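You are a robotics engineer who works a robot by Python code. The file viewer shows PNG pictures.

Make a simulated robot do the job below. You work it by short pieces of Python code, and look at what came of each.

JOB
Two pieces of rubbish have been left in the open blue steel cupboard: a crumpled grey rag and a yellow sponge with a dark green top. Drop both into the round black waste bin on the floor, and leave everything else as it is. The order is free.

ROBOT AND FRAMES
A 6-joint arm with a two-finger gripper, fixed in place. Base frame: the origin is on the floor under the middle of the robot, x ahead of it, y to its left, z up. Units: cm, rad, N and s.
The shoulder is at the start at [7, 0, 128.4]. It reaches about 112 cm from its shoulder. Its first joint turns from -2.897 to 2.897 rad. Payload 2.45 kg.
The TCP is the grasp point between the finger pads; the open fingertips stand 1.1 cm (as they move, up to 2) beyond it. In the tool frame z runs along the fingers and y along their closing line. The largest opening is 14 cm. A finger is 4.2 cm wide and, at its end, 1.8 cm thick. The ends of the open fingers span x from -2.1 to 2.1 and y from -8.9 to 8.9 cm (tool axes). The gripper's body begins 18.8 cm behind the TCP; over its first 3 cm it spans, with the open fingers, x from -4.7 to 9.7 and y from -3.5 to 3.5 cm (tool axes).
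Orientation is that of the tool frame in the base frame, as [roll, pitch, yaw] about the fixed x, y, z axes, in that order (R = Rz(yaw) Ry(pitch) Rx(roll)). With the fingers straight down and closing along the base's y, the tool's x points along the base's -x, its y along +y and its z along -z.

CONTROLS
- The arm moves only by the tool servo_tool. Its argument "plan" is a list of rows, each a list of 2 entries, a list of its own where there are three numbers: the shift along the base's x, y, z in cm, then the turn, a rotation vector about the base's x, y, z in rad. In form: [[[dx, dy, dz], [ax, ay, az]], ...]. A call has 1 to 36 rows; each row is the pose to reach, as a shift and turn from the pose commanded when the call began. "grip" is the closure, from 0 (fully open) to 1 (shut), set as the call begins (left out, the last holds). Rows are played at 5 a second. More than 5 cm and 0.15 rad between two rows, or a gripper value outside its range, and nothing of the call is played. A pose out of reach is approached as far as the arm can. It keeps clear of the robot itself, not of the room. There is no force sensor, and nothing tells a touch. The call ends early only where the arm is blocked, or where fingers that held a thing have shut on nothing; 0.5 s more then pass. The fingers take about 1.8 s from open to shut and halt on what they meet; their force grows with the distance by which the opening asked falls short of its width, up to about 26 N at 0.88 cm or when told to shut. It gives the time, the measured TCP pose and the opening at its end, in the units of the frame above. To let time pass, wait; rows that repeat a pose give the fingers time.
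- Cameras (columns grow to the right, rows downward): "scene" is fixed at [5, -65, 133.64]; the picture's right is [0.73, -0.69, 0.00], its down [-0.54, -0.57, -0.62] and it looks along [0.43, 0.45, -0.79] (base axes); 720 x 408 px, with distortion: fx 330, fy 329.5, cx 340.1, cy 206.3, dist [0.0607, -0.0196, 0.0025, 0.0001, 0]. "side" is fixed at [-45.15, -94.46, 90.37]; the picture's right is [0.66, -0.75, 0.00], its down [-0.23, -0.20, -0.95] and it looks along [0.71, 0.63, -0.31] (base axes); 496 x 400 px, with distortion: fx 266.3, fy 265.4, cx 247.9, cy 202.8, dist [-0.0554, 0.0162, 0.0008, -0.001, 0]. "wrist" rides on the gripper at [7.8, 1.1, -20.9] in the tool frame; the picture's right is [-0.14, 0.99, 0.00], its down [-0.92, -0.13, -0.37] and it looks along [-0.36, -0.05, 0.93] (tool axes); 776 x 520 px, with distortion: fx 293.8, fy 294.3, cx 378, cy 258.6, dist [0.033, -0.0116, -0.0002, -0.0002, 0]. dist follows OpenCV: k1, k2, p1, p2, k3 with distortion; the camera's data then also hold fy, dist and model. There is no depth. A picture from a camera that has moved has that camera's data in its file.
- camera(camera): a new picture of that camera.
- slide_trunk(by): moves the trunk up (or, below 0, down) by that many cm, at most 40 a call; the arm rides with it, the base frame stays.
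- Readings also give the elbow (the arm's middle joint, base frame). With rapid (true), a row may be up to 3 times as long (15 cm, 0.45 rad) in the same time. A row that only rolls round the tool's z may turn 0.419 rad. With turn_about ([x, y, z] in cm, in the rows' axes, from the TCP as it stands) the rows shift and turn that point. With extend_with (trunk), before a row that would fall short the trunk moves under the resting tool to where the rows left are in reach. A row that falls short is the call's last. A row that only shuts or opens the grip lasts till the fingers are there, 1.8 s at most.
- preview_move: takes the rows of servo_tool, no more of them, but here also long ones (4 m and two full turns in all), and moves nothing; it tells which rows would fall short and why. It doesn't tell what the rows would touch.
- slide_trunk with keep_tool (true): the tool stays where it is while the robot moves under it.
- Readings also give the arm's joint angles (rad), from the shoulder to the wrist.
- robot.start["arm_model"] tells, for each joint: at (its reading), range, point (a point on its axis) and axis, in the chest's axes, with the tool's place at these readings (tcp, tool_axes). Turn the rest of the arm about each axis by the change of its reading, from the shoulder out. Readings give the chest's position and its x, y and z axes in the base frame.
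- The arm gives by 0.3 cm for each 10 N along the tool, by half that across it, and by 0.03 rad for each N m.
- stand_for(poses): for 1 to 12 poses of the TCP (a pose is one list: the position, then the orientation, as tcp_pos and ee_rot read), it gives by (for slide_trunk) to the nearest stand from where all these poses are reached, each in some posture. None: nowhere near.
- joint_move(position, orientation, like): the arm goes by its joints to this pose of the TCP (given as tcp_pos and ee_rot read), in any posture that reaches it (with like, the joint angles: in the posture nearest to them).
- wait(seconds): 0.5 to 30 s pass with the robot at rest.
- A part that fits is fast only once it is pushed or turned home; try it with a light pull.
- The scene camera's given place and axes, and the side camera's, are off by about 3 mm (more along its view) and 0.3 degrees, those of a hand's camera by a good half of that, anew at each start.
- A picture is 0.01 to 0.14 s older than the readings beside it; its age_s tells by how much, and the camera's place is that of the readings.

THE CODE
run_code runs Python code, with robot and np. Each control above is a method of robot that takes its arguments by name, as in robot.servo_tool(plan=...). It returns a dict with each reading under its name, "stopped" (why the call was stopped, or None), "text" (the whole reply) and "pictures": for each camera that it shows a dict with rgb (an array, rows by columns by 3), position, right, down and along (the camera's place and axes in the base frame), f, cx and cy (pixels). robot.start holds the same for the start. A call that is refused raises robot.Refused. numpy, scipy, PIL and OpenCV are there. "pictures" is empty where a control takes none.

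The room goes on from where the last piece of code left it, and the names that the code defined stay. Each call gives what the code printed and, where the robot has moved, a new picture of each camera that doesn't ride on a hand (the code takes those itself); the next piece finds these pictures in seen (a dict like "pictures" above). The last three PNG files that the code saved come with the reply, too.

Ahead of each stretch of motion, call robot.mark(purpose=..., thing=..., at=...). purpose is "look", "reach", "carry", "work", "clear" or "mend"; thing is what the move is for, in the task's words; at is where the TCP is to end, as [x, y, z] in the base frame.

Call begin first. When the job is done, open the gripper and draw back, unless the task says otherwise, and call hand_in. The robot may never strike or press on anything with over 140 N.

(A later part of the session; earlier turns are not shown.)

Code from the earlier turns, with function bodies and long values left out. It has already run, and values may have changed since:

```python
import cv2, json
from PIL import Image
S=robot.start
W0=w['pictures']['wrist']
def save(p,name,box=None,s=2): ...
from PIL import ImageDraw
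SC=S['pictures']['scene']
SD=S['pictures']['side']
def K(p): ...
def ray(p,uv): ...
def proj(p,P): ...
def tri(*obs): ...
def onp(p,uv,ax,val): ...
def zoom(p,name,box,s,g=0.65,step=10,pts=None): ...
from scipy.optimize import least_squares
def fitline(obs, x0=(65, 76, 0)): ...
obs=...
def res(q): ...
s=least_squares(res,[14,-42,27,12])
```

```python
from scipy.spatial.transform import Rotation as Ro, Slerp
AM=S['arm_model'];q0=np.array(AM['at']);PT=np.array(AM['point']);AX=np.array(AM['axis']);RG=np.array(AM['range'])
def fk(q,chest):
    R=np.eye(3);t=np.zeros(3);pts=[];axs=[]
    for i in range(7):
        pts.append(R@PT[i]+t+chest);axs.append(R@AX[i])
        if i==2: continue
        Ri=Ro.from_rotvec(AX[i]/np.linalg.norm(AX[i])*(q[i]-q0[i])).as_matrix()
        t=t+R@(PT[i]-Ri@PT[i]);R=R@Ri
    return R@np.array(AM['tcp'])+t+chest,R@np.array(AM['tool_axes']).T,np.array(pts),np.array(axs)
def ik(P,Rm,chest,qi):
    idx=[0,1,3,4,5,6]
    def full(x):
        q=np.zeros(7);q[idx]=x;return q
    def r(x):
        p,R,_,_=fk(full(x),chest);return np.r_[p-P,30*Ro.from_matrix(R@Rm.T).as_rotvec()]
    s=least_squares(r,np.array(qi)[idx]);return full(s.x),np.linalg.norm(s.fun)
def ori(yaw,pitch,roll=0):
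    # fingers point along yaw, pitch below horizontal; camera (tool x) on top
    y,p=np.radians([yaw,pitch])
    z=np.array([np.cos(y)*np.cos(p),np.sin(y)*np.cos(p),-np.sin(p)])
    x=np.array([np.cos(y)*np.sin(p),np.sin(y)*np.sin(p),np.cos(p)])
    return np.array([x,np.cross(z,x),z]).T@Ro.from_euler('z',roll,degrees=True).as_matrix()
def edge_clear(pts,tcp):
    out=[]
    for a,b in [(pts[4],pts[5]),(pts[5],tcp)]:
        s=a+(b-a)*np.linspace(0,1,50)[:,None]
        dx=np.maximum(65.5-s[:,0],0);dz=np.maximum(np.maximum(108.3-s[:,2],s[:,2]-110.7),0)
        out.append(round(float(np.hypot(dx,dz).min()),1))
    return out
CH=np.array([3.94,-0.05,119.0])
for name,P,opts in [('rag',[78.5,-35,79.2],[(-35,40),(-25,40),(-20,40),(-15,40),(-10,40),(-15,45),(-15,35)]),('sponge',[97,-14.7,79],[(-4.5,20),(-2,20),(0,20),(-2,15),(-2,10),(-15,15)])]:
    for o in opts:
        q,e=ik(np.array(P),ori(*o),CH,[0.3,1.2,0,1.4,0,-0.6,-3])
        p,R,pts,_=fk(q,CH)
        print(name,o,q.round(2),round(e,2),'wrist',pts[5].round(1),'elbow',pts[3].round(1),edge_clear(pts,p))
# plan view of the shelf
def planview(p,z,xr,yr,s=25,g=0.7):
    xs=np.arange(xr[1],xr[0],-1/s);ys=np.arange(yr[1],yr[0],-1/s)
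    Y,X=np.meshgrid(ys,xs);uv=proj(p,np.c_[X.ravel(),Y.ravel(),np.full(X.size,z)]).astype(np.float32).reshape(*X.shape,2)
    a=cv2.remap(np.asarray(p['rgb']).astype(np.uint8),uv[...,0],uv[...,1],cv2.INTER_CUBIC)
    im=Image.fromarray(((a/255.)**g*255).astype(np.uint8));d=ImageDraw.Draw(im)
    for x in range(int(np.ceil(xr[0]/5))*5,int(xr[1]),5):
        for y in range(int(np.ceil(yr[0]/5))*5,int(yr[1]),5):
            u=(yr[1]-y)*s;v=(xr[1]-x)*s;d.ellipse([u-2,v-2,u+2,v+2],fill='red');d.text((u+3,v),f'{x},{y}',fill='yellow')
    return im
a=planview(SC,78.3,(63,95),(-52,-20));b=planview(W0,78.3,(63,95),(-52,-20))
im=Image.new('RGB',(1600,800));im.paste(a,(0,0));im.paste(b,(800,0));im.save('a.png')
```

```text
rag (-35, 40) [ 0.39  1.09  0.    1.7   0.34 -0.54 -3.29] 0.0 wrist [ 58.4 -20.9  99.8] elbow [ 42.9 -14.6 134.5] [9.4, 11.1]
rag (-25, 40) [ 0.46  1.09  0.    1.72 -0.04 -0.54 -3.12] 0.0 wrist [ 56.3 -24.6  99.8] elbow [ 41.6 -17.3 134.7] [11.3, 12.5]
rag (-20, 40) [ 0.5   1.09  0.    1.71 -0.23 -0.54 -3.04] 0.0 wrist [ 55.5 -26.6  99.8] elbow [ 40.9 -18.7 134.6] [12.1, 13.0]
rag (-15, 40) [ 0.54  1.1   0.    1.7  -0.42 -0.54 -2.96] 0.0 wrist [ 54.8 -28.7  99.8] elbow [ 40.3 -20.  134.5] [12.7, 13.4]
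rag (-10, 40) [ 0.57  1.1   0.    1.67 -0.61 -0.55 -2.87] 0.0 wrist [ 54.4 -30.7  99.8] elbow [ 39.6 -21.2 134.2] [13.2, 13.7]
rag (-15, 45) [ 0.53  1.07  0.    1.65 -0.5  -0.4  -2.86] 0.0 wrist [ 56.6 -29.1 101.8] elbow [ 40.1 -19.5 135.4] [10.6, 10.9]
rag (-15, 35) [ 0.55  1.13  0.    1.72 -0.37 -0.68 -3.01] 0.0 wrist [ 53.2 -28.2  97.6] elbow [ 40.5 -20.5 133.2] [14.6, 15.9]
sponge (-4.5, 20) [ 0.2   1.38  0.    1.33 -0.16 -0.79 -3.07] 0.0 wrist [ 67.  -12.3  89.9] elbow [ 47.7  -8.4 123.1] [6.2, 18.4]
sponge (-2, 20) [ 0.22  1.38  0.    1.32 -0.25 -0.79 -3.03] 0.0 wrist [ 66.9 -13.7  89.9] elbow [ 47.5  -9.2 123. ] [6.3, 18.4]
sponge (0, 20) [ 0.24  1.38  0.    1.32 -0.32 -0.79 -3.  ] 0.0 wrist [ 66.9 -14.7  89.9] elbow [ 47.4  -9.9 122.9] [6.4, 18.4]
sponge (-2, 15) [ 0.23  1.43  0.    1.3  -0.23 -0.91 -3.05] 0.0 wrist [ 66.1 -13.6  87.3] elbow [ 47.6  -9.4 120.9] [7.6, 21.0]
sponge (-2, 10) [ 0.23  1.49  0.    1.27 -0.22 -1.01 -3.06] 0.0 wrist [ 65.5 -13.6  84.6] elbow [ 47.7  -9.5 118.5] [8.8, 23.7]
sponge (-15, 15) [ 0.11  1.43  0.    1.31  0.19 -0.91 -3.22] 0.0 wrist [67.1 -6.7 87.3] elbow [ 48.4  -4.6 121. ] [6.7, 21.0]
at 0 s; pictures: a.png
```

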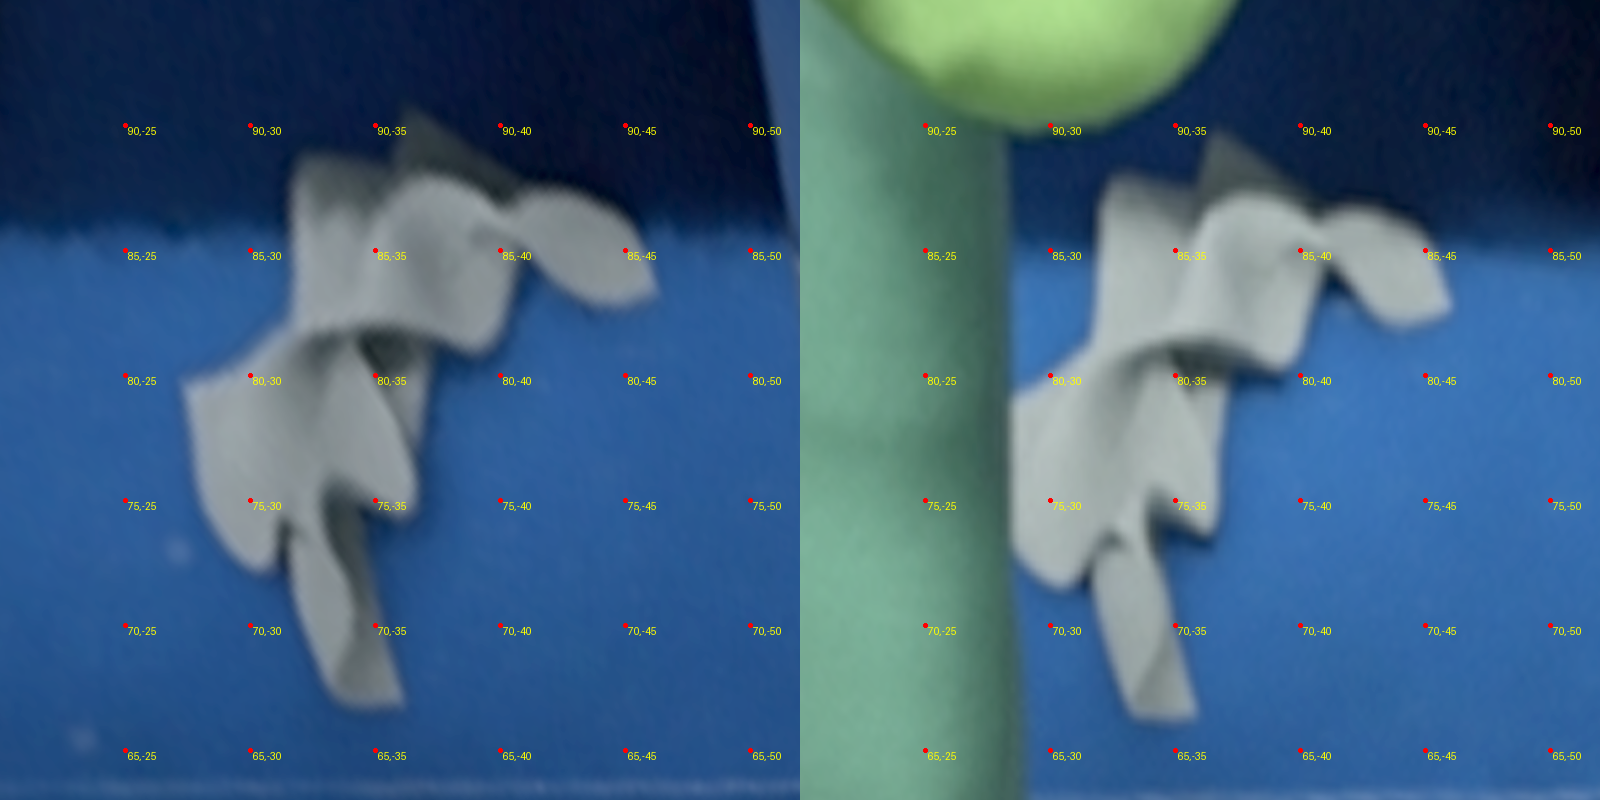

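```python
def Rof(r): return Ro.from_euler('xyz',r['ee_rot']).as_matrix()
def rows_from(poses,P0,R0):
    return [[(np.array(P)-P0).round(3).tolist(),Ro.from_matrix(R@R0.T).as_rotvec().round(5).tolist()] for P,R in poses]
def resample(poses,dp=4.2,da=0.13,ease=True):
    c=[0]
    for (a,A),(b,B) in zip(poses[:-1],poses[1:]):
        c.append(c[-1]+max(np.linalg.norm(b-a)/dp,Ro.from_matrix(B@A.T).magnitude()/da,1e-9))
    c=np.array(c);n=int(np.ceil(c[-1]))
    w=np.r_[0.5,np.ones(max(n-1,0)),0.6,0.3] if ease else np.ones(n)
    t=np.minimum(np.cumsum(w)/w.sum()*c[-1],c[-1])
    P=np.array([p for p,_ in poses]);sl=Slerp(c,Ro.from_matrix([R for _,R in poses]))
    return [(np.array([np.interp(x,c,P[:,k]) for k in range(3)]),sl(x).as_matrix()) for x in t]
HP=np.array([[sx*2.1,sy*8.9,1.1] for sx in(-1,1) for sy in(-1,1)]+[[x,y,z] for x in(-5,11) for y in(-5,5) for z in(-18.8,-25)])
def check(poses,q,chest,every=1):
    for i,(P,R) in enumerate(poses):
        q,e=ik(P,R,chest,q);p,_,pts,_=fk(q,chest);H=P+HP@R.T
        n=np.array([-11,40.]);n/=np.linalg.norm(n)
        door=((H[:,:2]-[62,-55.5])@n).min()
        up=np.hypot(np.maximum(65.5-H[:,0],0),np.maximum(np.maximum(108.3-H[:,2],H[:,2]-110.7),0)).min()
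        if i%every==0 or i==len(poses)-1: print(i,P.round(1),q.round(2),round(e,1),'edge',edge_clear(pts,p),'hand-up',round(up,1),'door',round(door,1))
    return q
Rrag=ori(-14,40);Grag=np.array([78.8,-34.0,79.3])
Ppre=Grag-Rrag[:,2]*14+[0,0,1.5]
qpre,_=ik(Ppre,Rrag,CH,[0.5,1,0,1.7,-0.4,-0.5,-3])
path=[fk(q0+(qpre-q0)*t,CH)[:2] for t in np.linspace(0,1,100)]
ps=resample(path);print(len(ps));check(ps,q0,CH)
```

```text
25
0 [ 18.6 -47.9  97.2] [ 1.33  0.41  0.    2.01 -0.01  0.7  -1.38] 0.0 edge [50.4, 46.9] hand-up 42.0 door 9.7
1 [ 20.1 -48.8  96.3] [ 1.3   0.43  0.    2.02 -0.03  0.64 -1.45] 0.0 edge [48.6, 45.4] hand-up 39.8 door 8.4
2 [ 21.7 -49.7  95.6] [ 1.26  0.44  0.    2.02 -0.05  0.58 -1.52] 0.0 edge [46.9, 43.8] hand-up 37.8 door 7.3
3 [ 23.5 -50.4  94.9] [ 1.23  0.46  0.    2.03 -0.07  0.52 -1.59] 0.0 edge [45.3, 42.2] hand-up 35.8 door 6.0
4 [ 25.4 -51.   94.2] [ 1.2   0.47  0.    2.03 -0.09  0.47 -1.66] 0.0 edge [43.6, 40.5] hand-up 33.8 door 4.9
5 [ 27.3 -51.5  93.6] [ 1.17  0.49  0.    2.03 -0.11  0.41 -1.73] 0.0 edge [42.0, 38.8] hand-up 32.0 door 4.0
6 [ 29.4 -51.9  93. ] [ 1.14  0.5   0.    2.04 -0.13  0.35 -1.8 ] 0.0 edge [40.4, 37.0] hand-up 30.3 door 3.4
7 [ 31.6 -52.1  92.5] [ 1.11  0.52  0.    2.04 -0.15  0.29 -1.87] 0.0 edge [38.9, 35.3] hand-up 28.6 door 3.0
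8 [ 33.8 -52.2  92.1] [ 1.07  0.53  0.    2.05 -0.17  0.24 -1.94] 0.0 edge [37.3, 33.5] hand-up 27.1 door 2.8
9 [ 36.1 -52.1  91.6] [ 1.04  0.55  0.    2.05 -0.19  0.18 -2.01] 0.0 edge [35.9, 31.7] hand-up 25.6 door 3.0
10 [ 38.5 -51.9  91.2] [ 1.01  0.56  0.    2.06 -0.21  0.12 -2.08] 0.0 edge [34.4, 29.9] hand-up 24.1 door 3.3
11 [ 40.9 -51.4  90.9] [ 0.98  0.58  0.    2.06 -0.22  0.07 -2.14] 0.0 edge [33.1, 28.1] hand-up 22.3 door 4.0
12 [ 43.4 -50.8  90.6] [ 0.95  0.59  0.    2.07 -0.25  0.01 -2.21] 0.0 edge [31.7, 26.3] hand-up 20.5 door 4.8
13 [ 45.8 -50.1  90.3] [ 0.92  0.61  0.    2.07 -0.26 -0.05 -2.28] 0.0 edge [30.4, 24.5] hand-up 19.0 door 6.0
14 [ 48.3 -49.1  90.1] [ 0.88  0.62  0.    2.08 -0.28 -0.1  -2.35] 0.0 edge [29.2, 22.8] hand-up 17.8 door 7.3
15 [ 50.8 -47.9  89.9] [ 0.85  0.64  0.    2.08 -0.3  -0.16 -2.42] 0.0 edge [28.0, 21.1] hand-up 15.5 door 7.0
16 [ 53.3 -46.5  89.7] [ 0.82  0.65  0.    2.08 -0.32 -0.22 -2.49] 0.0 edge [26.9, 19.6] hand-up 13.1 door 6.6
17 [ 55.7 -44.9  89.6] [ 0.79  0.67  0.    2.09 -0.34 -0.28 -2.56] 0.0 edge [25.8, 18.1] hand-up 10.9 door 6.5
18 [ 58.1 -43.1  89.6] [ 0.76  0.68  0.    2.09 -0.36 -0.34 -2.63] 0.0 edge [24.8, 16.8] hand-up 8.9 door 6.8
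19 [ 60.4 -41.1  89.5] [ 0.72  0.7   0.    2.1  -0.38 -0.4  -2.71] 0.0 edge [23.8, 15.5] hand-up 7.2 door 7.3
20 [ 62.6 -38.9  89.5] [ 0.69  0.71  0.    2.1  -0.4  -0.45 -2.78] 0.0 edge [23.0, 14.5] hand-up 5.7 door 8.2
21 [ 64.7 -36.5  89.6] [ 0.66  0.73  0.    2.11 -0.42 -0.51 -2.85] 0.0 edge [22.2, 13.5] hand-up 4.5 door 9.4
22 [ 66.7 -33.9  89.7] [ 0.62  0.75  0.    2.11 -0.44 -0.57 -2.92] 0.0 edge [21.5, 12.7] hand-up 3.6 door 11.0
23 [ 67.9 -32.3  89.8] [ 0.6   0.76  0.    2.12 -0.46 -0.61 -2.97] 0.0 edge [21.1, 12.3] hand-up 3.2 door 12.1
24 [ 68.4 -31.4  89.8] [ 0.59  0.76  0.    2.12 -0.46 -0.63 -2.99] 0.0 edge [20.9, 12.1] hand-up 3.0 door 12.7
at 0 s; pictures: none, as the robot has not moved
```

```python
Rrag=ori(-11,40)
Ppre=np.array([63.5,-30.8,85.0])
qpre,_=ik(Ppre,Rrag,CH,[0.5,1,0,1.7,-0.4,-0.5,-3])
def jpath(qa,qb,chest,lead):
    lead=np.array(lead,float)
    return [fk(qa+(qb-qa)*(t+lead*t*(1-t)),chest)[:2] for t in np.linspace(0,1,120)]
ps=resample(jpath(q0,qpre,CH,[0.9,0,0,0.6,-0.3,0,0]));print(len(ps));check(ps,q0,CH,2)
P0=np.array(S['tcp_pos'])-[0,0,9.4]
print(robot.preview_move(plan=rows_from(ps,P0,Rof(S)))['text'])
```

```text
26
0 [ 18.9 -47.6  97. ] [ 1.32  0.41  0.    2.01 -0.01  0.7  -1.38] 0.0 edge [50.1, 46.6] hand-up 41.6 door 9.9
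2 [ 23.1 -48.   95. ] [ 1.23  0.45  0.    2.03 -0.04  0.59 -1.5 ] 0.0 edge [45.5, 42.5] hand-up 36.4 door 8.5
4 [ 27.4 -48.1  93.1] [ 1.15  0.48  0.    2.05 -0.07  0.48 -1.63] 0.0 edge [41.5, 38.5] hand-up 31.8 door 7.1
6 [ 31.6 -47.8  91.4] [ 1.07  0.51  0.    2.07 -0.1   0.36 -1.76] 0.0 edge [37.8, 34.9] hand-up 28.0 door 6.6
8 [ 35.8 -47.2  89.8] [ 1.    0.55  0.    2.09 -0.13  0.25 -1.89] 0.0 edge [34.7, 31.6] hand-up 24.9 door 7.0
10 [ 40.  -46.2  88.4] [ 0.94  0.58  0.    2.11 -0.17  0.13 -2.03] 0.0 edge [32.0, 28.6] hand-up 22.5 door 8.2
12 [ 44.1 -44.9  87.2] [ 0.88  0.62  0.    2.12 -0.21  0.01 -2.16] 0.0 edge [29.8, 26.1] hand-up 20.9 door 10.1
14 [ 48.  -43.2  86.3] [ 0.83  0.65  0.    2.14 -0.25 -0.11 -2.31] 0.0 edge [28.1, 23.9] hand-up 17.6 door 12.3
16 [ 51.8 -41.2  85.5] [ 0.78  0.69  0.    2.15 -0.3  -0.24 -2.45] 0.0 edge [26.8, 22.1] hand-up 13.7 door 12.4
18 [ 55.3 -38.9  84.9] [ 0.74  0.73  0.    2.16 -0.35 -0.37 -2.6 ] 0.0 edge [26.1, 20.8] hand-up 10.8 door 11.9
20 [ 58.5 -36.3  84.6] [ 0.71  0.77  0.    2.18 -0.41 -0.5  -2.75] 0.0 edge [25.7, 19.9] hand-up 8.9 door 12.0
22 [ 61.3 -33.5  84.6] [ 0.69  0.81  0.    2.18 -0.46 -0.65 -2.92] 0.0 edge [25.8, 19.3] hand-up 8.3 door 12.9
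24 [ 63.2 -31.2  84.9] [ 0.68  0.84  0.    2.19 -0.52 -0.76 -3.05] 0.0 edge [26.1, 19.0] hand-up 8.6 door 14.2
25 [ 63.5 -30.8  85. ] [ 0.68  0.85  0.    2.19 -0.53 -0.79 -3.08] 0.0 edge [26.2, 19.0] hand-up 8.7 door 14.5
would fall short: row 26 (row 26: joint 6 at its end (1 is at the shoulder); short by 0.6 cm and 0.052 rad; another posture of the arm reaches the last pose; with extend_with the robot looks for a place from which the rows are in reach)
at 0 s; pictures: scene, side
```

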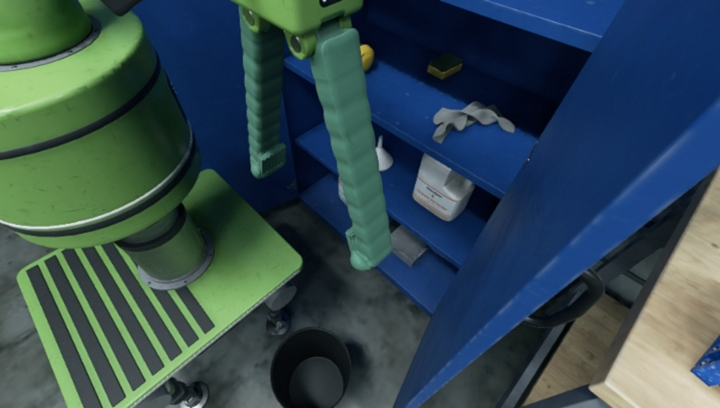

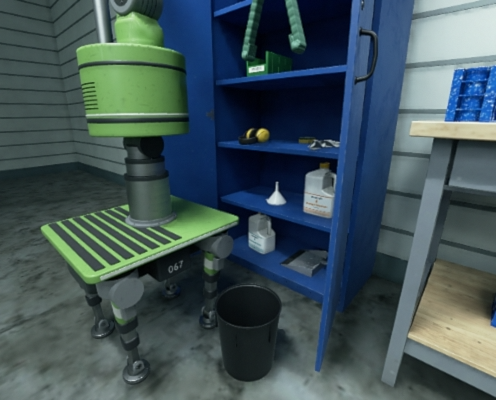

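```python
qpre[6]=-2.9
robot.mark(purpose='reach',thing='crumpled grey rag',at=Grag.tolist())
r=robot.slide_trunk(by=-9.3);print(r['text'])
def state(r): return np.array(r['tcp_pos']),Rof(r),np.array(r['joint angles']),np.array(r['chest position'])
P,R,q,ch=state(r)
ps=resample(jpath(q,qpre,ch,[1.0,0,0,0.8,-0.3,0,0]),da=0.14)
plan=rows_from(ps,P,R)
pv=robot.preview_move(plan=plan);print(len(plan),pv['text'],{k:v for k,v in pv.items() if k not in('pictures','text')})
check(ps,q,ch,4)
if 'would fall short' not in pv['text']:
    r=robot.servo_tool(plan=plan,grip=0);print(r['text'])
    W1=robot.camera(camera='wrist')['pictures']['wrist'];save(W1,'a.png',None,2)
```

```text
time_s: 1.7
tcp_pos: [17.91, -47.39, 97.72]
ee_rot: [3.14, 0.0, 3.141]
finger_gap: 14.01
joint angles: [1.344, 0.407, 0.0, 2.009, 0.0, 0.726, -1.344]
elbow: [11.53, -19.75, 155.86]
trunk travel left (down, up): [-0.1, 22.9]
chest position: [3.94, -0.07, 119.03]
chest axes: [[1.0, 0.0, 0.0], [0.0, 1.0, 0.0001], [0.0, -0.0001, 1.0]]
23 every row is in reach {'stopped': None, 'every row is in reach': ''}
0 [ 19.1 -47.6  97. ] [ 1.32  0.42  0.    2.02 -0.01  0.7  -1.38] 0.0 edge [49.8, 46.4] hand-up 41.4 door 9.9
4 [ 28.9 -47.5  92.4] [ 1.12  0.49  0.    2.07 -0.07  0.44 -1.63] 0.0 edge [40.0, 37.2] hand-up 30.4 door 7.3
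8 [ 38.5 -45.8  88.8] [ 0.95  0.57  0.    2.11 -0.15  0.18 -1.9 ] 0.0 edge [32.7, 29.6] hand-up 23.0 door 8.0
12 [ 47.6 -42.5  86.2] [ 0.82  0.65  0.    2.14 -0.24 -0.09 -2.18] 0.0 edge [28.0, 24.0] hand-up 18.9 door 12.3
16 [ 55.8 -37.7  84.7] [ 0.72  0.73  0.    2.17 -0.36 -0.38 -2.49] 0.0 edge [25.8, 20.6] hand-up 11.0 door 13.4
20 [ 62.4 -32.1  84.7] [ 0.68  0.83  0.    2.19 -0.49 -0.71 -2.82] 0.0 edge [25.9, 19.1] hand-up 8.3 door 14.2
22 [ 63.5 -30.8  85. ] [ 0.68  0.85  0.    2.19 -0.53 -0.79 -2.9 ] 0.0 edge [26.2, 19.0] hand-up 8.5 door 14.7
time_s: 6.8
tcp_pos: [63.37, -30.76, 84.84]
ee_rot: [-2.938, -0.852, -0.463]
finger_gap: 14.01
joint angles: [0.677, 0.855, 0.0, 2.19, -0.529, -0.787, -2.902]
elbow: [33.36, -21.36, 143.58]
joints allow a turn about the tool's z of: [5.76, 0.0]
trunk travel left (down, up): [-0.1, 22.9]
chest position: [3.95, -0.05, 119.02]
chest axes: [[1.0, 0.0, 0.0], [0.0, 1.0, -0.0001], [0.0, 0.0001, 1.0]]
at 7 s; pictures: scene, side, a.png
```

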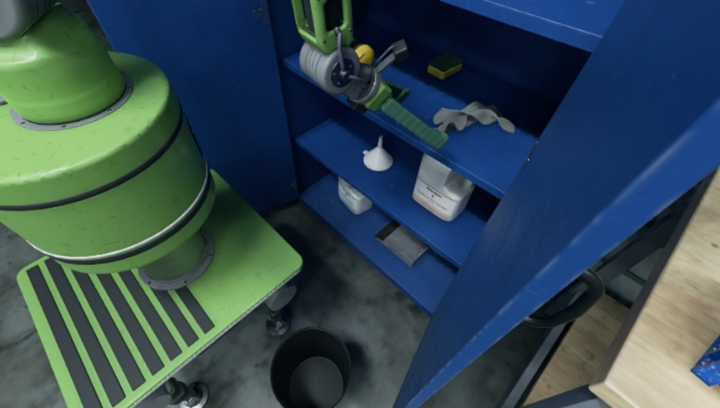

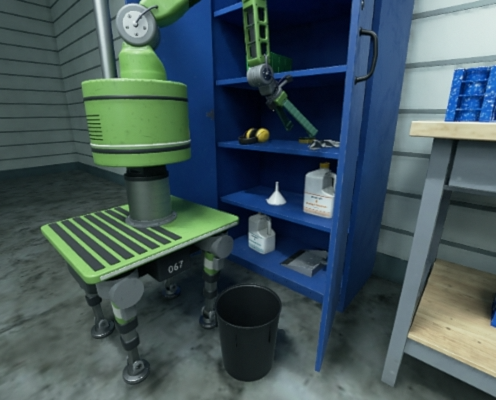

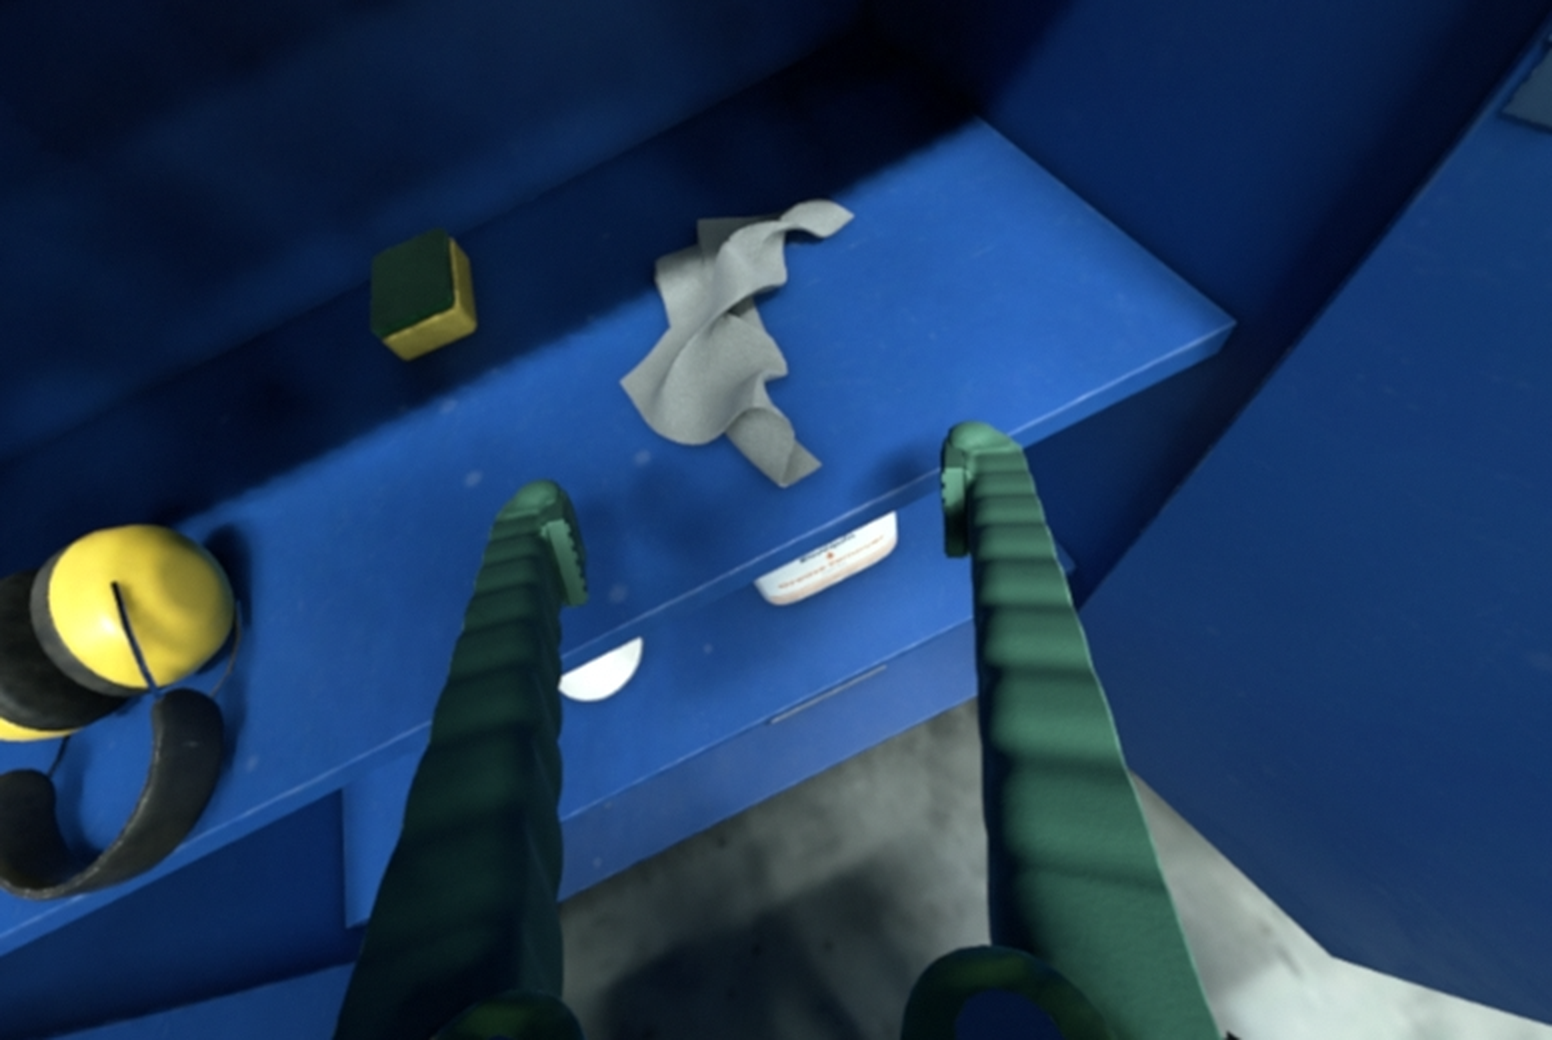

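```python
SC1=seen['scene'];SD1=seen['side']
h=lambda u,v:(u/2-.25,v/2-.25)
print('front corner',tri((SC,(440.3,143.5)),(W0,(459.3,402.7)),(W1,h(822,464))))
print('front corner2',tri((SC,(432,138)),(W0,(471.5,402.3)),(W1,h(782,488))))
print('right tip',tri((SC,(513,132.5)),(W0,(420,458)),(W1,h(854,216))))
print('back corner',tri((SC,(493,103.7)),(W0,(460.5,474)),(W1,h(697,219))))
print('left corner',tri((SC,(442,106.7)),(W1,h(619,382))))
print('spot',tri((SC,(426.3,116.8)),(W1,h(642,457))))
print('spot2',tri((SC,(420.5,83)),(W1,h(447,406))))
print('spot3',tri((SC,(407,93.7)),(W1,h(474,478))))
print('sp LB',tri((SC,(426.5,71.5)),(SD,(298,142.6)),(W1,h(406,361))))
print('sp RB',tri((SC,(441.5,79.5)),(SD,(307.5,143)),(W1,h(478,329))))
print('shelf edge',fitline([(SC,(410,136)),(SC,(449,159.5)),(SC,(503.5,192.5)),(W0,(400,397.7)),(W0,(489,388.7)),(W0,(740,363.5)),(SD,(335,152.8)),(SD,(218,142.5)),(W1,h(1234,323)),(W1,h(900,487)),(W1,h(600,637)),(W1,h(300,784))]))
print('corner',onp(W1,h(1236,322),2,76.1))
zoom(SC1,'a.png',(270,0,470,170),7,step=20)
zoom(SD1,'b.png',(220,0,340,150),8,step=20)
zoom(W1,'c.png',(170,100,260,190),11)
P,R,q,ch=state(r)
for o in [(-11,40),(-11,43),(-8,42),(-14,44)]:
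    qq,e=ik(Grag,ori(*o),ch,q);p,_,pts,_=fk(qq,ch);print(o,qq.round(2),edge_clear(pts,p))
```

```text
front corner (array([ 69.33, -35.11,  75.87]), [0.24, 0.33, 0.1])
front corner2 (array([ 68.89, -32.51,  76.4 ]), [0.21, 0.24, 0.07])
right tip (array([ 86.33, -45.77,  76.03]), [0.27, 0.36, 0.13])
back corner (array([ 91.74, -36.06,  77.42]), [0.27, 0.4, 0.14])
left corner (array([ 81.7 , -26.2 ,  76.66]), [0.11, 0.11])
spot (array([ 75.31, -25.77,  76.38]), [0.01, 0.01])
spot2 (array([ 87.69, -13.97,  76.15]), [0.09, 0.09])
spot3 (array([ 79.41, -15.38,  76.9 ]), [0.02, 0.02])
sp LB (array([ 94.22, -11.28,  76.2 ]), [0.07, 0.08, 0.09])
sp RB (array([ 93.64, -17.61,  76.38]), [0.1, 0.18, 0.11])
shelf edge (array([ 6.5893e+01,  7.5821e+01, -5.0000e-03]), array([ 0.25,  0.18,  0.  , -0.23, -0.2 , -0.21,  0.09,  0.  , -0.07,
        0.03,  0.02,  0.18]))
corner [ 65.86 -57.02  76.1 ]
(-11, 40) [ 0.55  1.1   0.    1.69 -0.54 -0.55 -2.9 ] [12.8, 13.4]
(-11, 43) [ 0.54  1.08  0.    1.66 -0.59 -0.47 -2.84] [11.5, 11.9]
(-8, 42) [ 0.57  1.09  0.    1.66 -0.69 -0.5  -2.8 ] [12.2, 12.5]
(-14, 44) [ 0.52  1.07  0.    1.67 -0.49 -0.43 -2.88] [10.8, 11.2]
at 7 s; pictures: a.png, b.png, c.png
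```

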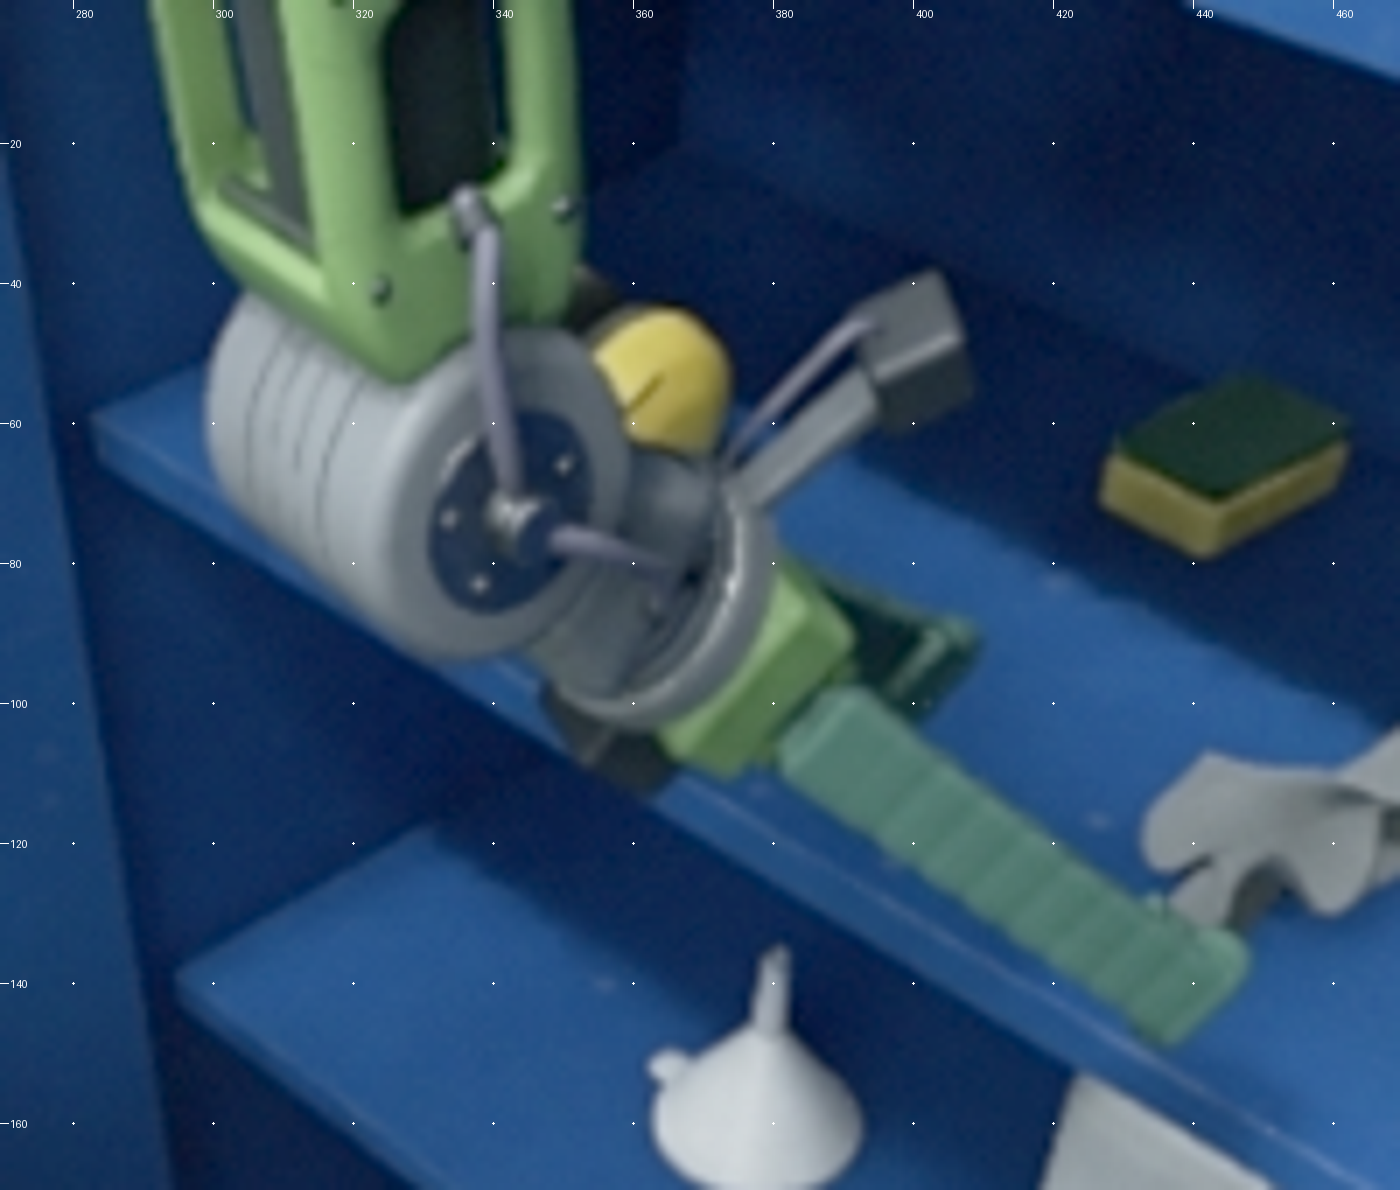

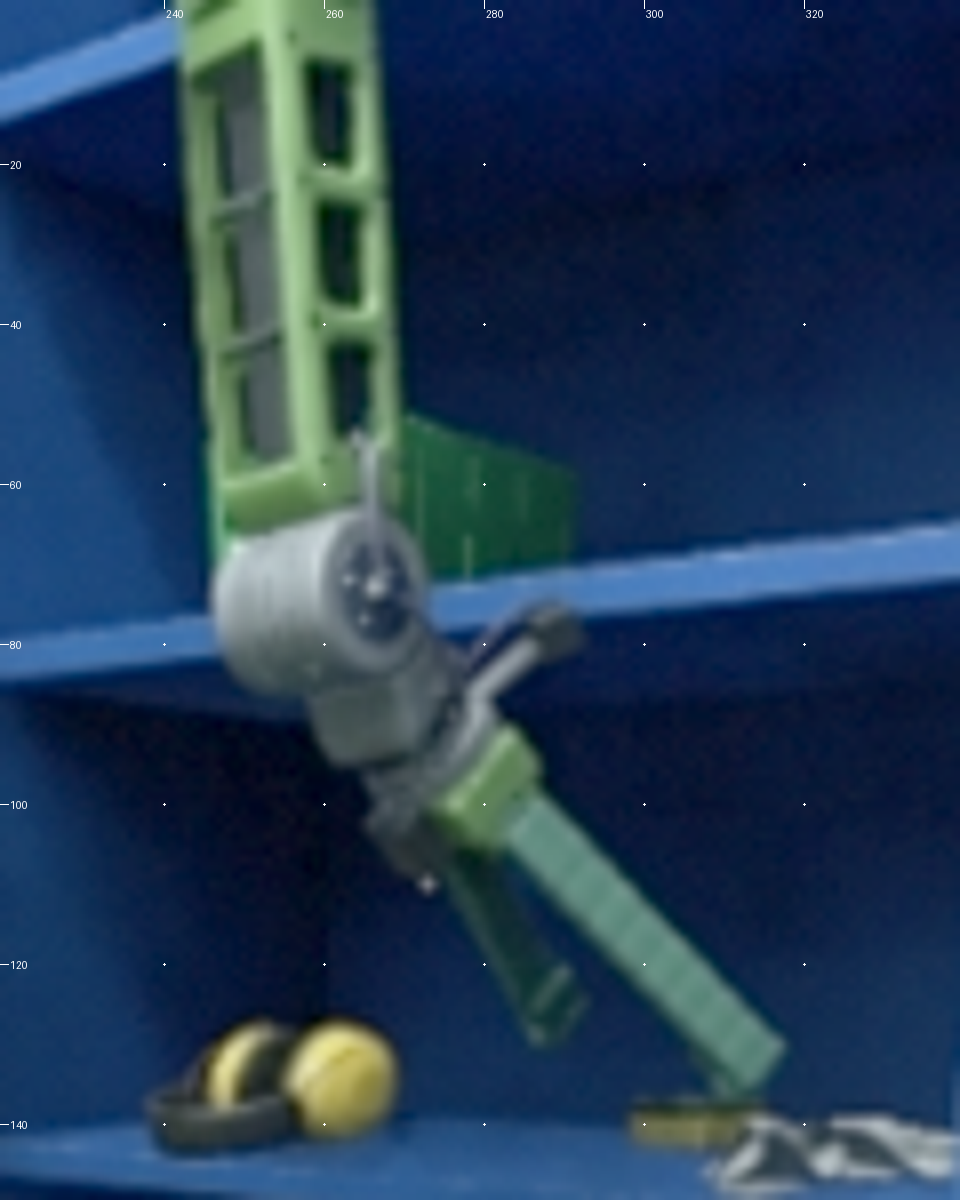

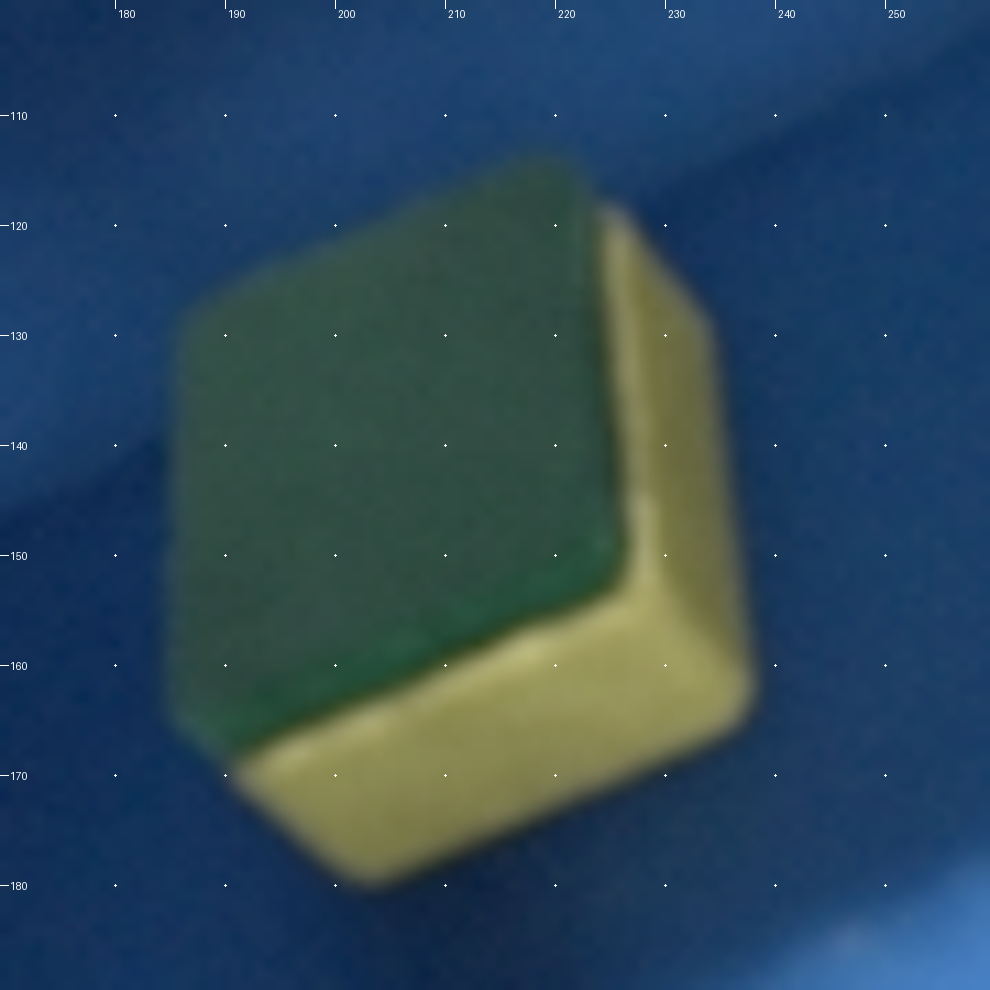

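```python
from scipy.interpolate import PchipInterpolator
def spline(keys,n=150):
    P=np.array([k[0] for k in keys],float);Rs=Ro.from_matrix([k[1] for k in keys])
    d=np.r_[0,np.cumsum(np.maximum(np.linalg.norm(np.diff(P,axis=0),axis=1),1e-3))]
    f=PchipInterpolator(d,P);sl=Slerp(d,Rs)
    return [(f(t),sl(t).as_matrix()) for t in np.linspace(0,d[-1],n)]
Pc,Rc=ps[-1]   # commanded pose
Grag=np.array([80.0,-33.7,79.15]);Rrag=ori(-11,42)
ps=resample(spline([(Pc,Rc),([74,-32.7,82.6],ori(-11,41,3.5)),(Grag,Rrag)]),dp=3.2)
check(ps,q,ch)
plan=rows_from(ps,Pc,Rc);pv=robot.preview_move(plan=plan);print(pv['text'])
if 'would fall short' not in pv['text']:
    robot.mark(purpose='reach',thing='crumpled grey rag',at=Grag.tolist())
    r=robot.servo_tool(plan=plan);print(r['text']);Pc,Rc=ps[-1]
    W2=robot.camera(camera='wrist')['pictures']['wrist'];save(W2,'a.png',None,1.5)
    if r['stopped'] is None and np.linalg.norm(np.array(r['tcp_pos'])-Grag)<0.6:
        r=robot.servo_tool(plan=[[[0,0,0],[0,0,0]]],grip=1);print(r['text'])
        W3=robot.camera(camera='wrist')['pictures']['wrist'];save(W3,'b.png',None,1.5)
```

```text
0 [ 64.9 -31.1  84.9] [ 0.66  0.86  0.    2.16 -0.53 -0.76 -2.9 ] 0.0 edge [24.8, 18.1] hand-up 7.2 door 14.1
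1 [ 67.6 -31.6  84.5] [ 0.63  0.88  0.    2.08 -0.52 -0.71 -2.89] 0.0 edge [22.0, 16.6] hand-up 4.8 door 12.8
2 [ 70.3 -32.1  83.8] [ 0.61  0.92  0.    2.   -0.52 -0.66 -2.89] 0.0 edge [19.4, 15.3] hand-up 3.7 door 11.6
3 [ 72.9 -32.5  83. ] [ 0.58  0.96  0.    1.91 -0.53 -0.61 -2.89] 0.0 edge [16.9, 14.1] hand-up 3.1 door 10.4
4 [ 75.5 -33.   82. ] [ 0.56  1.    0.    1.82 -0.54 -0.56 -2.88] 0.0 edge [14.5, 13.0] hand-up 1.5 door 9.2
5 [ 77.9 -33.4  80.6] [ 0.54  1.05  0.    1.73 -0.55 -0.51 -2.87] 0.0 edge [12.5, 12.2] hand-up 2.8 door 8.2
6 [ 79.3 -33.6  79.6] [ 0.53  1.08  0.    1.67 -0.56 -0.49 -2.86] 0.0 edge [11.5, 11.8] hand-up 3.8 door 7.6
7 [ 80.  -33.7  79.2] [ 0.53  1.1   0.    1.64 -0.57 -0.47 -2.85] 0.0 edge [11.0, 11.7] hand-up 4.2 door 7.3
every row is in reach
time_s: 8.8
tcp_pos: [79.97, -33.7, 78.93]
ee_rot: [-3.135, -0.839, -0.199]
finger_gap: 14.01
joint angles: [0.532, 1.105, 0.0, 1.639, -0.574, -0.482, -2.848]
elbow: [40.7, -19.79, 134.01]
joints allow a turn about the tool's z of: [5.76, -0.175]
trunk travel left (down, up): [-0.1, 22.9]
chest position: [3.94, -0.07, 119.02]
chest axes: [[1.0, 0.0, 0.0], [0.0, 1.0, 0.0001], [0.0, -0.0001, 1.0]]
time_s: 13.9
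tcp_pos: [79.92, -33.66, 78.93]
ee_rot: [3.14, -0.837, -0.191]
finger_gap: 0.4
joint angles: [0.531, 1.103, 0.0, 1.642, -0.565, -0.478, -2.861]
elbow: [41.06, -19.32, 134.39]
joints allow a turn about the tool's z of: [5.76, -0.175]
trunk travel left (down, up): [-0.1, 22.9]
chest position: [3.94, -0.06, 119.02]
chest axes: [[1.0, 0.0, 0.0], [0.0, 1.0, 0.0], [0.0, 0.0, 1.0]]
at 14 s; pictures: scene, side, a.png, b.png
```

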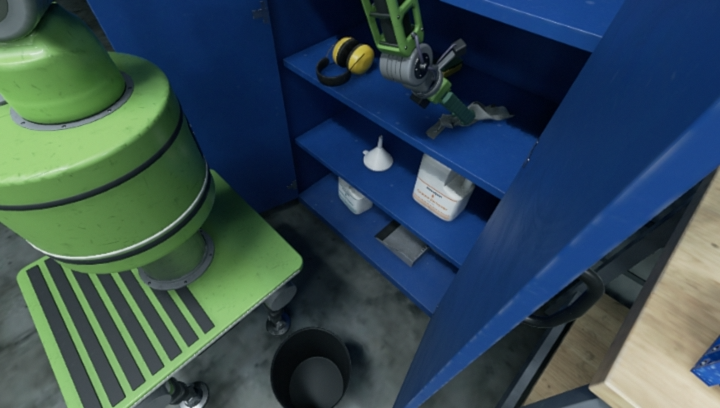

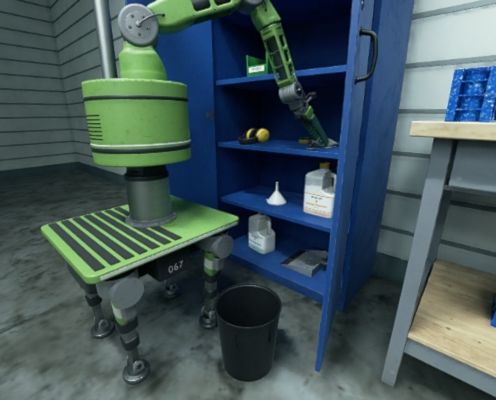

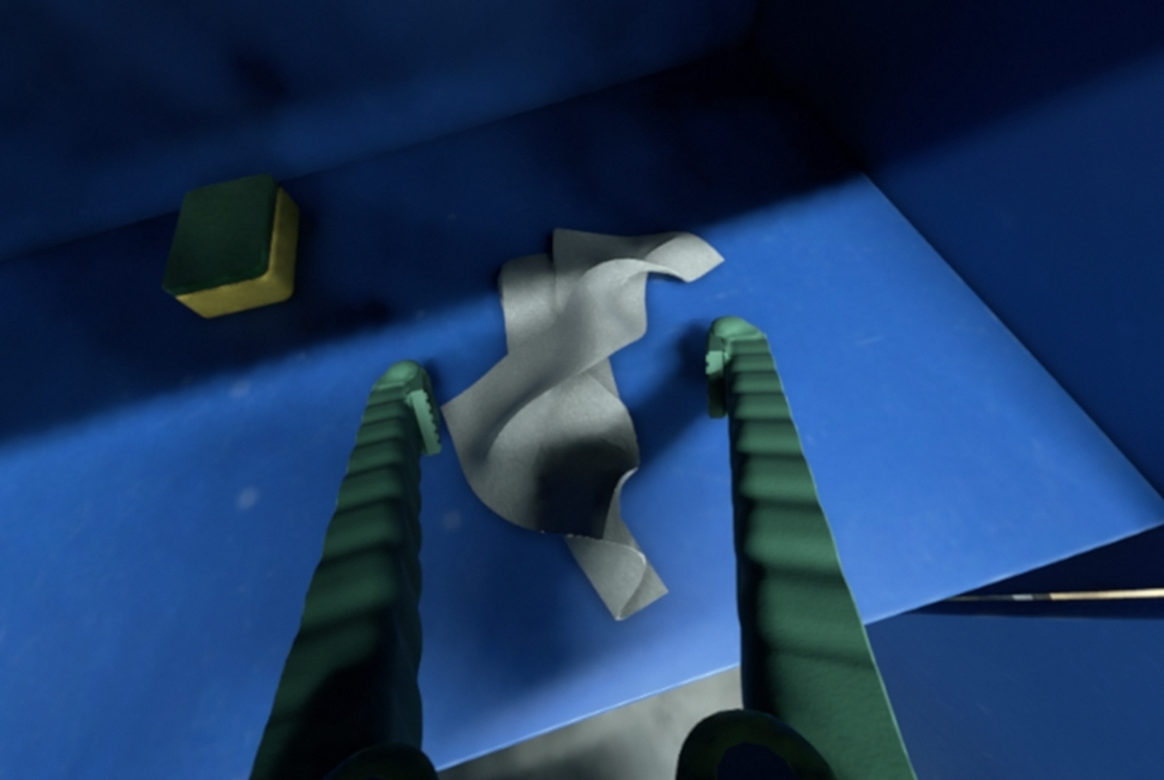

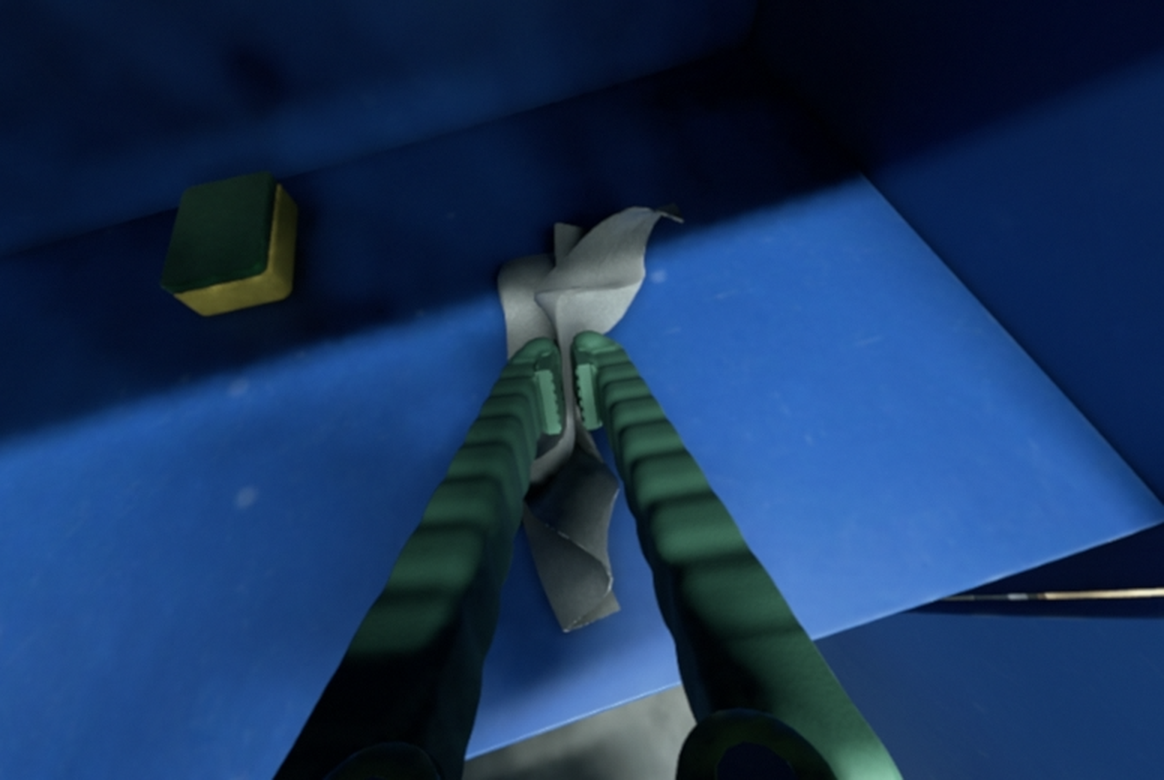

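```python
def fixroll(poses,q,chest,q7a,q7b):
    out=[]
    for i,(P,R) in enumerate(poses):
        q,e=ik(P,R,chest,q);qq=q.copy();qq[6]=q7a+(q7b-q7a)*i/(len(poses)-1)
        out.append((P,fk(qq,chest)[1]))
    return out
P,R,q,ch=state(r)
path=spline([(Pc,Rc),([78.3,-33.4,83.3],ori(-12,38)),([72,-32.6,88],ori(-15,34))],40)
path=fixroll(path,q,ch,-2.855,-2.86);path[0]=(Pc,Rc)
ps=resample(path,dp=3);check(ps,q,ch)
plan=rows_from(ps,Pc,Rc);pv=robot.preview_move(plan=plan);print(pv['text'])
if 'would fall short' not in pv['text']:
    robot.mark(purpose='carry',thing='crumpled grey rag',at=[14.5,-42.5,34])
    r=robot.servo_tool(plan=plan);print(r['text']);Pc,Rc=ps[-1]
    W4=robot.camera(camera='wrist')['pictures']['wrist'];save(W4,'a.png',None,1.5)
    zoom(robot.camera(camera='scene')['pictures']['scene'],'b.png',(360,20,540,170),6,step=20)
    zoom(robot.camera(camera='side')['pictures']['side'],'c.png',(260,70,360,170),8,step=20)
```

```text
0 [ 79.7 -33.6  80.3] [ 0.53  1.08  0.    1.67 -0.55 -0.5  -2.86] 0.0 edge [11.3, 11.5] hand-up 3.3 door 7.5
1 [ 78.8 -33.5  82.4] [ 0.54  1.03  0.    1.74 -0.51 -0.55 -2.86] 0.0 edge [12.3, 11.5] hand-up 1.4 door 7.9
2 [ 77.5 -33.3  84.3] [ 0.54  0.99  0.    1.82 -0.46 -0.61 -2.86] 0.0 edge [13.6, 11.5] hand-up 0.0 door 8.5
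3 [ 75.8 -33.1  85.9] [ 0.55  0.94  0.    1.89 -0.43 -0.66 -2.86] 0.0 edge [15.2, 11.7] hand-up 1.9 door 9.3
4 [ 73.9 -32.8  87.2] [ 0.56  0.91  0.    1.97 -0.4  -0.71 -2.86] 0.0 edge [17.2, 12.2] hand-up 0.8 door 10.1
5 [ 72.6 -32.7  87.7] [ 0.57  0.89  0.    2.02 -0.39 -0.75 -2.86] 0.0 edge [18.6, 12.7] hand-up 0.8 door 10.7
6 [ 72.  -32.6  88. ] [ 0.58  0.88  0.    2.04 -0.38 -0.77 -2.86] 0.0 edge [19.3, 12.9] hand-up 1.5 door 11.0
every row is in reach
time_s: 15.7
tcp_pos: [72.1, -32.48, 88.0]
ee_rot: [-2.87, -0.95, -0.582]
finger_gap: 0.36
joint angles: [0.579, 0.881, 0.0, 2.035, -0.391, -0.764, -2.85]
elbow: [36.18, -19.0, 142.59]
joints allow a turn about the tool's z of: [5.76, 0.0]
trunk travel left (down, up): [-0.1, 22.9]
chest position: [3.93, -0.05, 119.02]
chest axes: [[1.0, 0.0, 0.0001], [0.0, 1.0, -0.0001], [-0.0001, 0.0001, 1.0]]
at 17 s; pictures: scene, side, a.png, b.png, c.png
```

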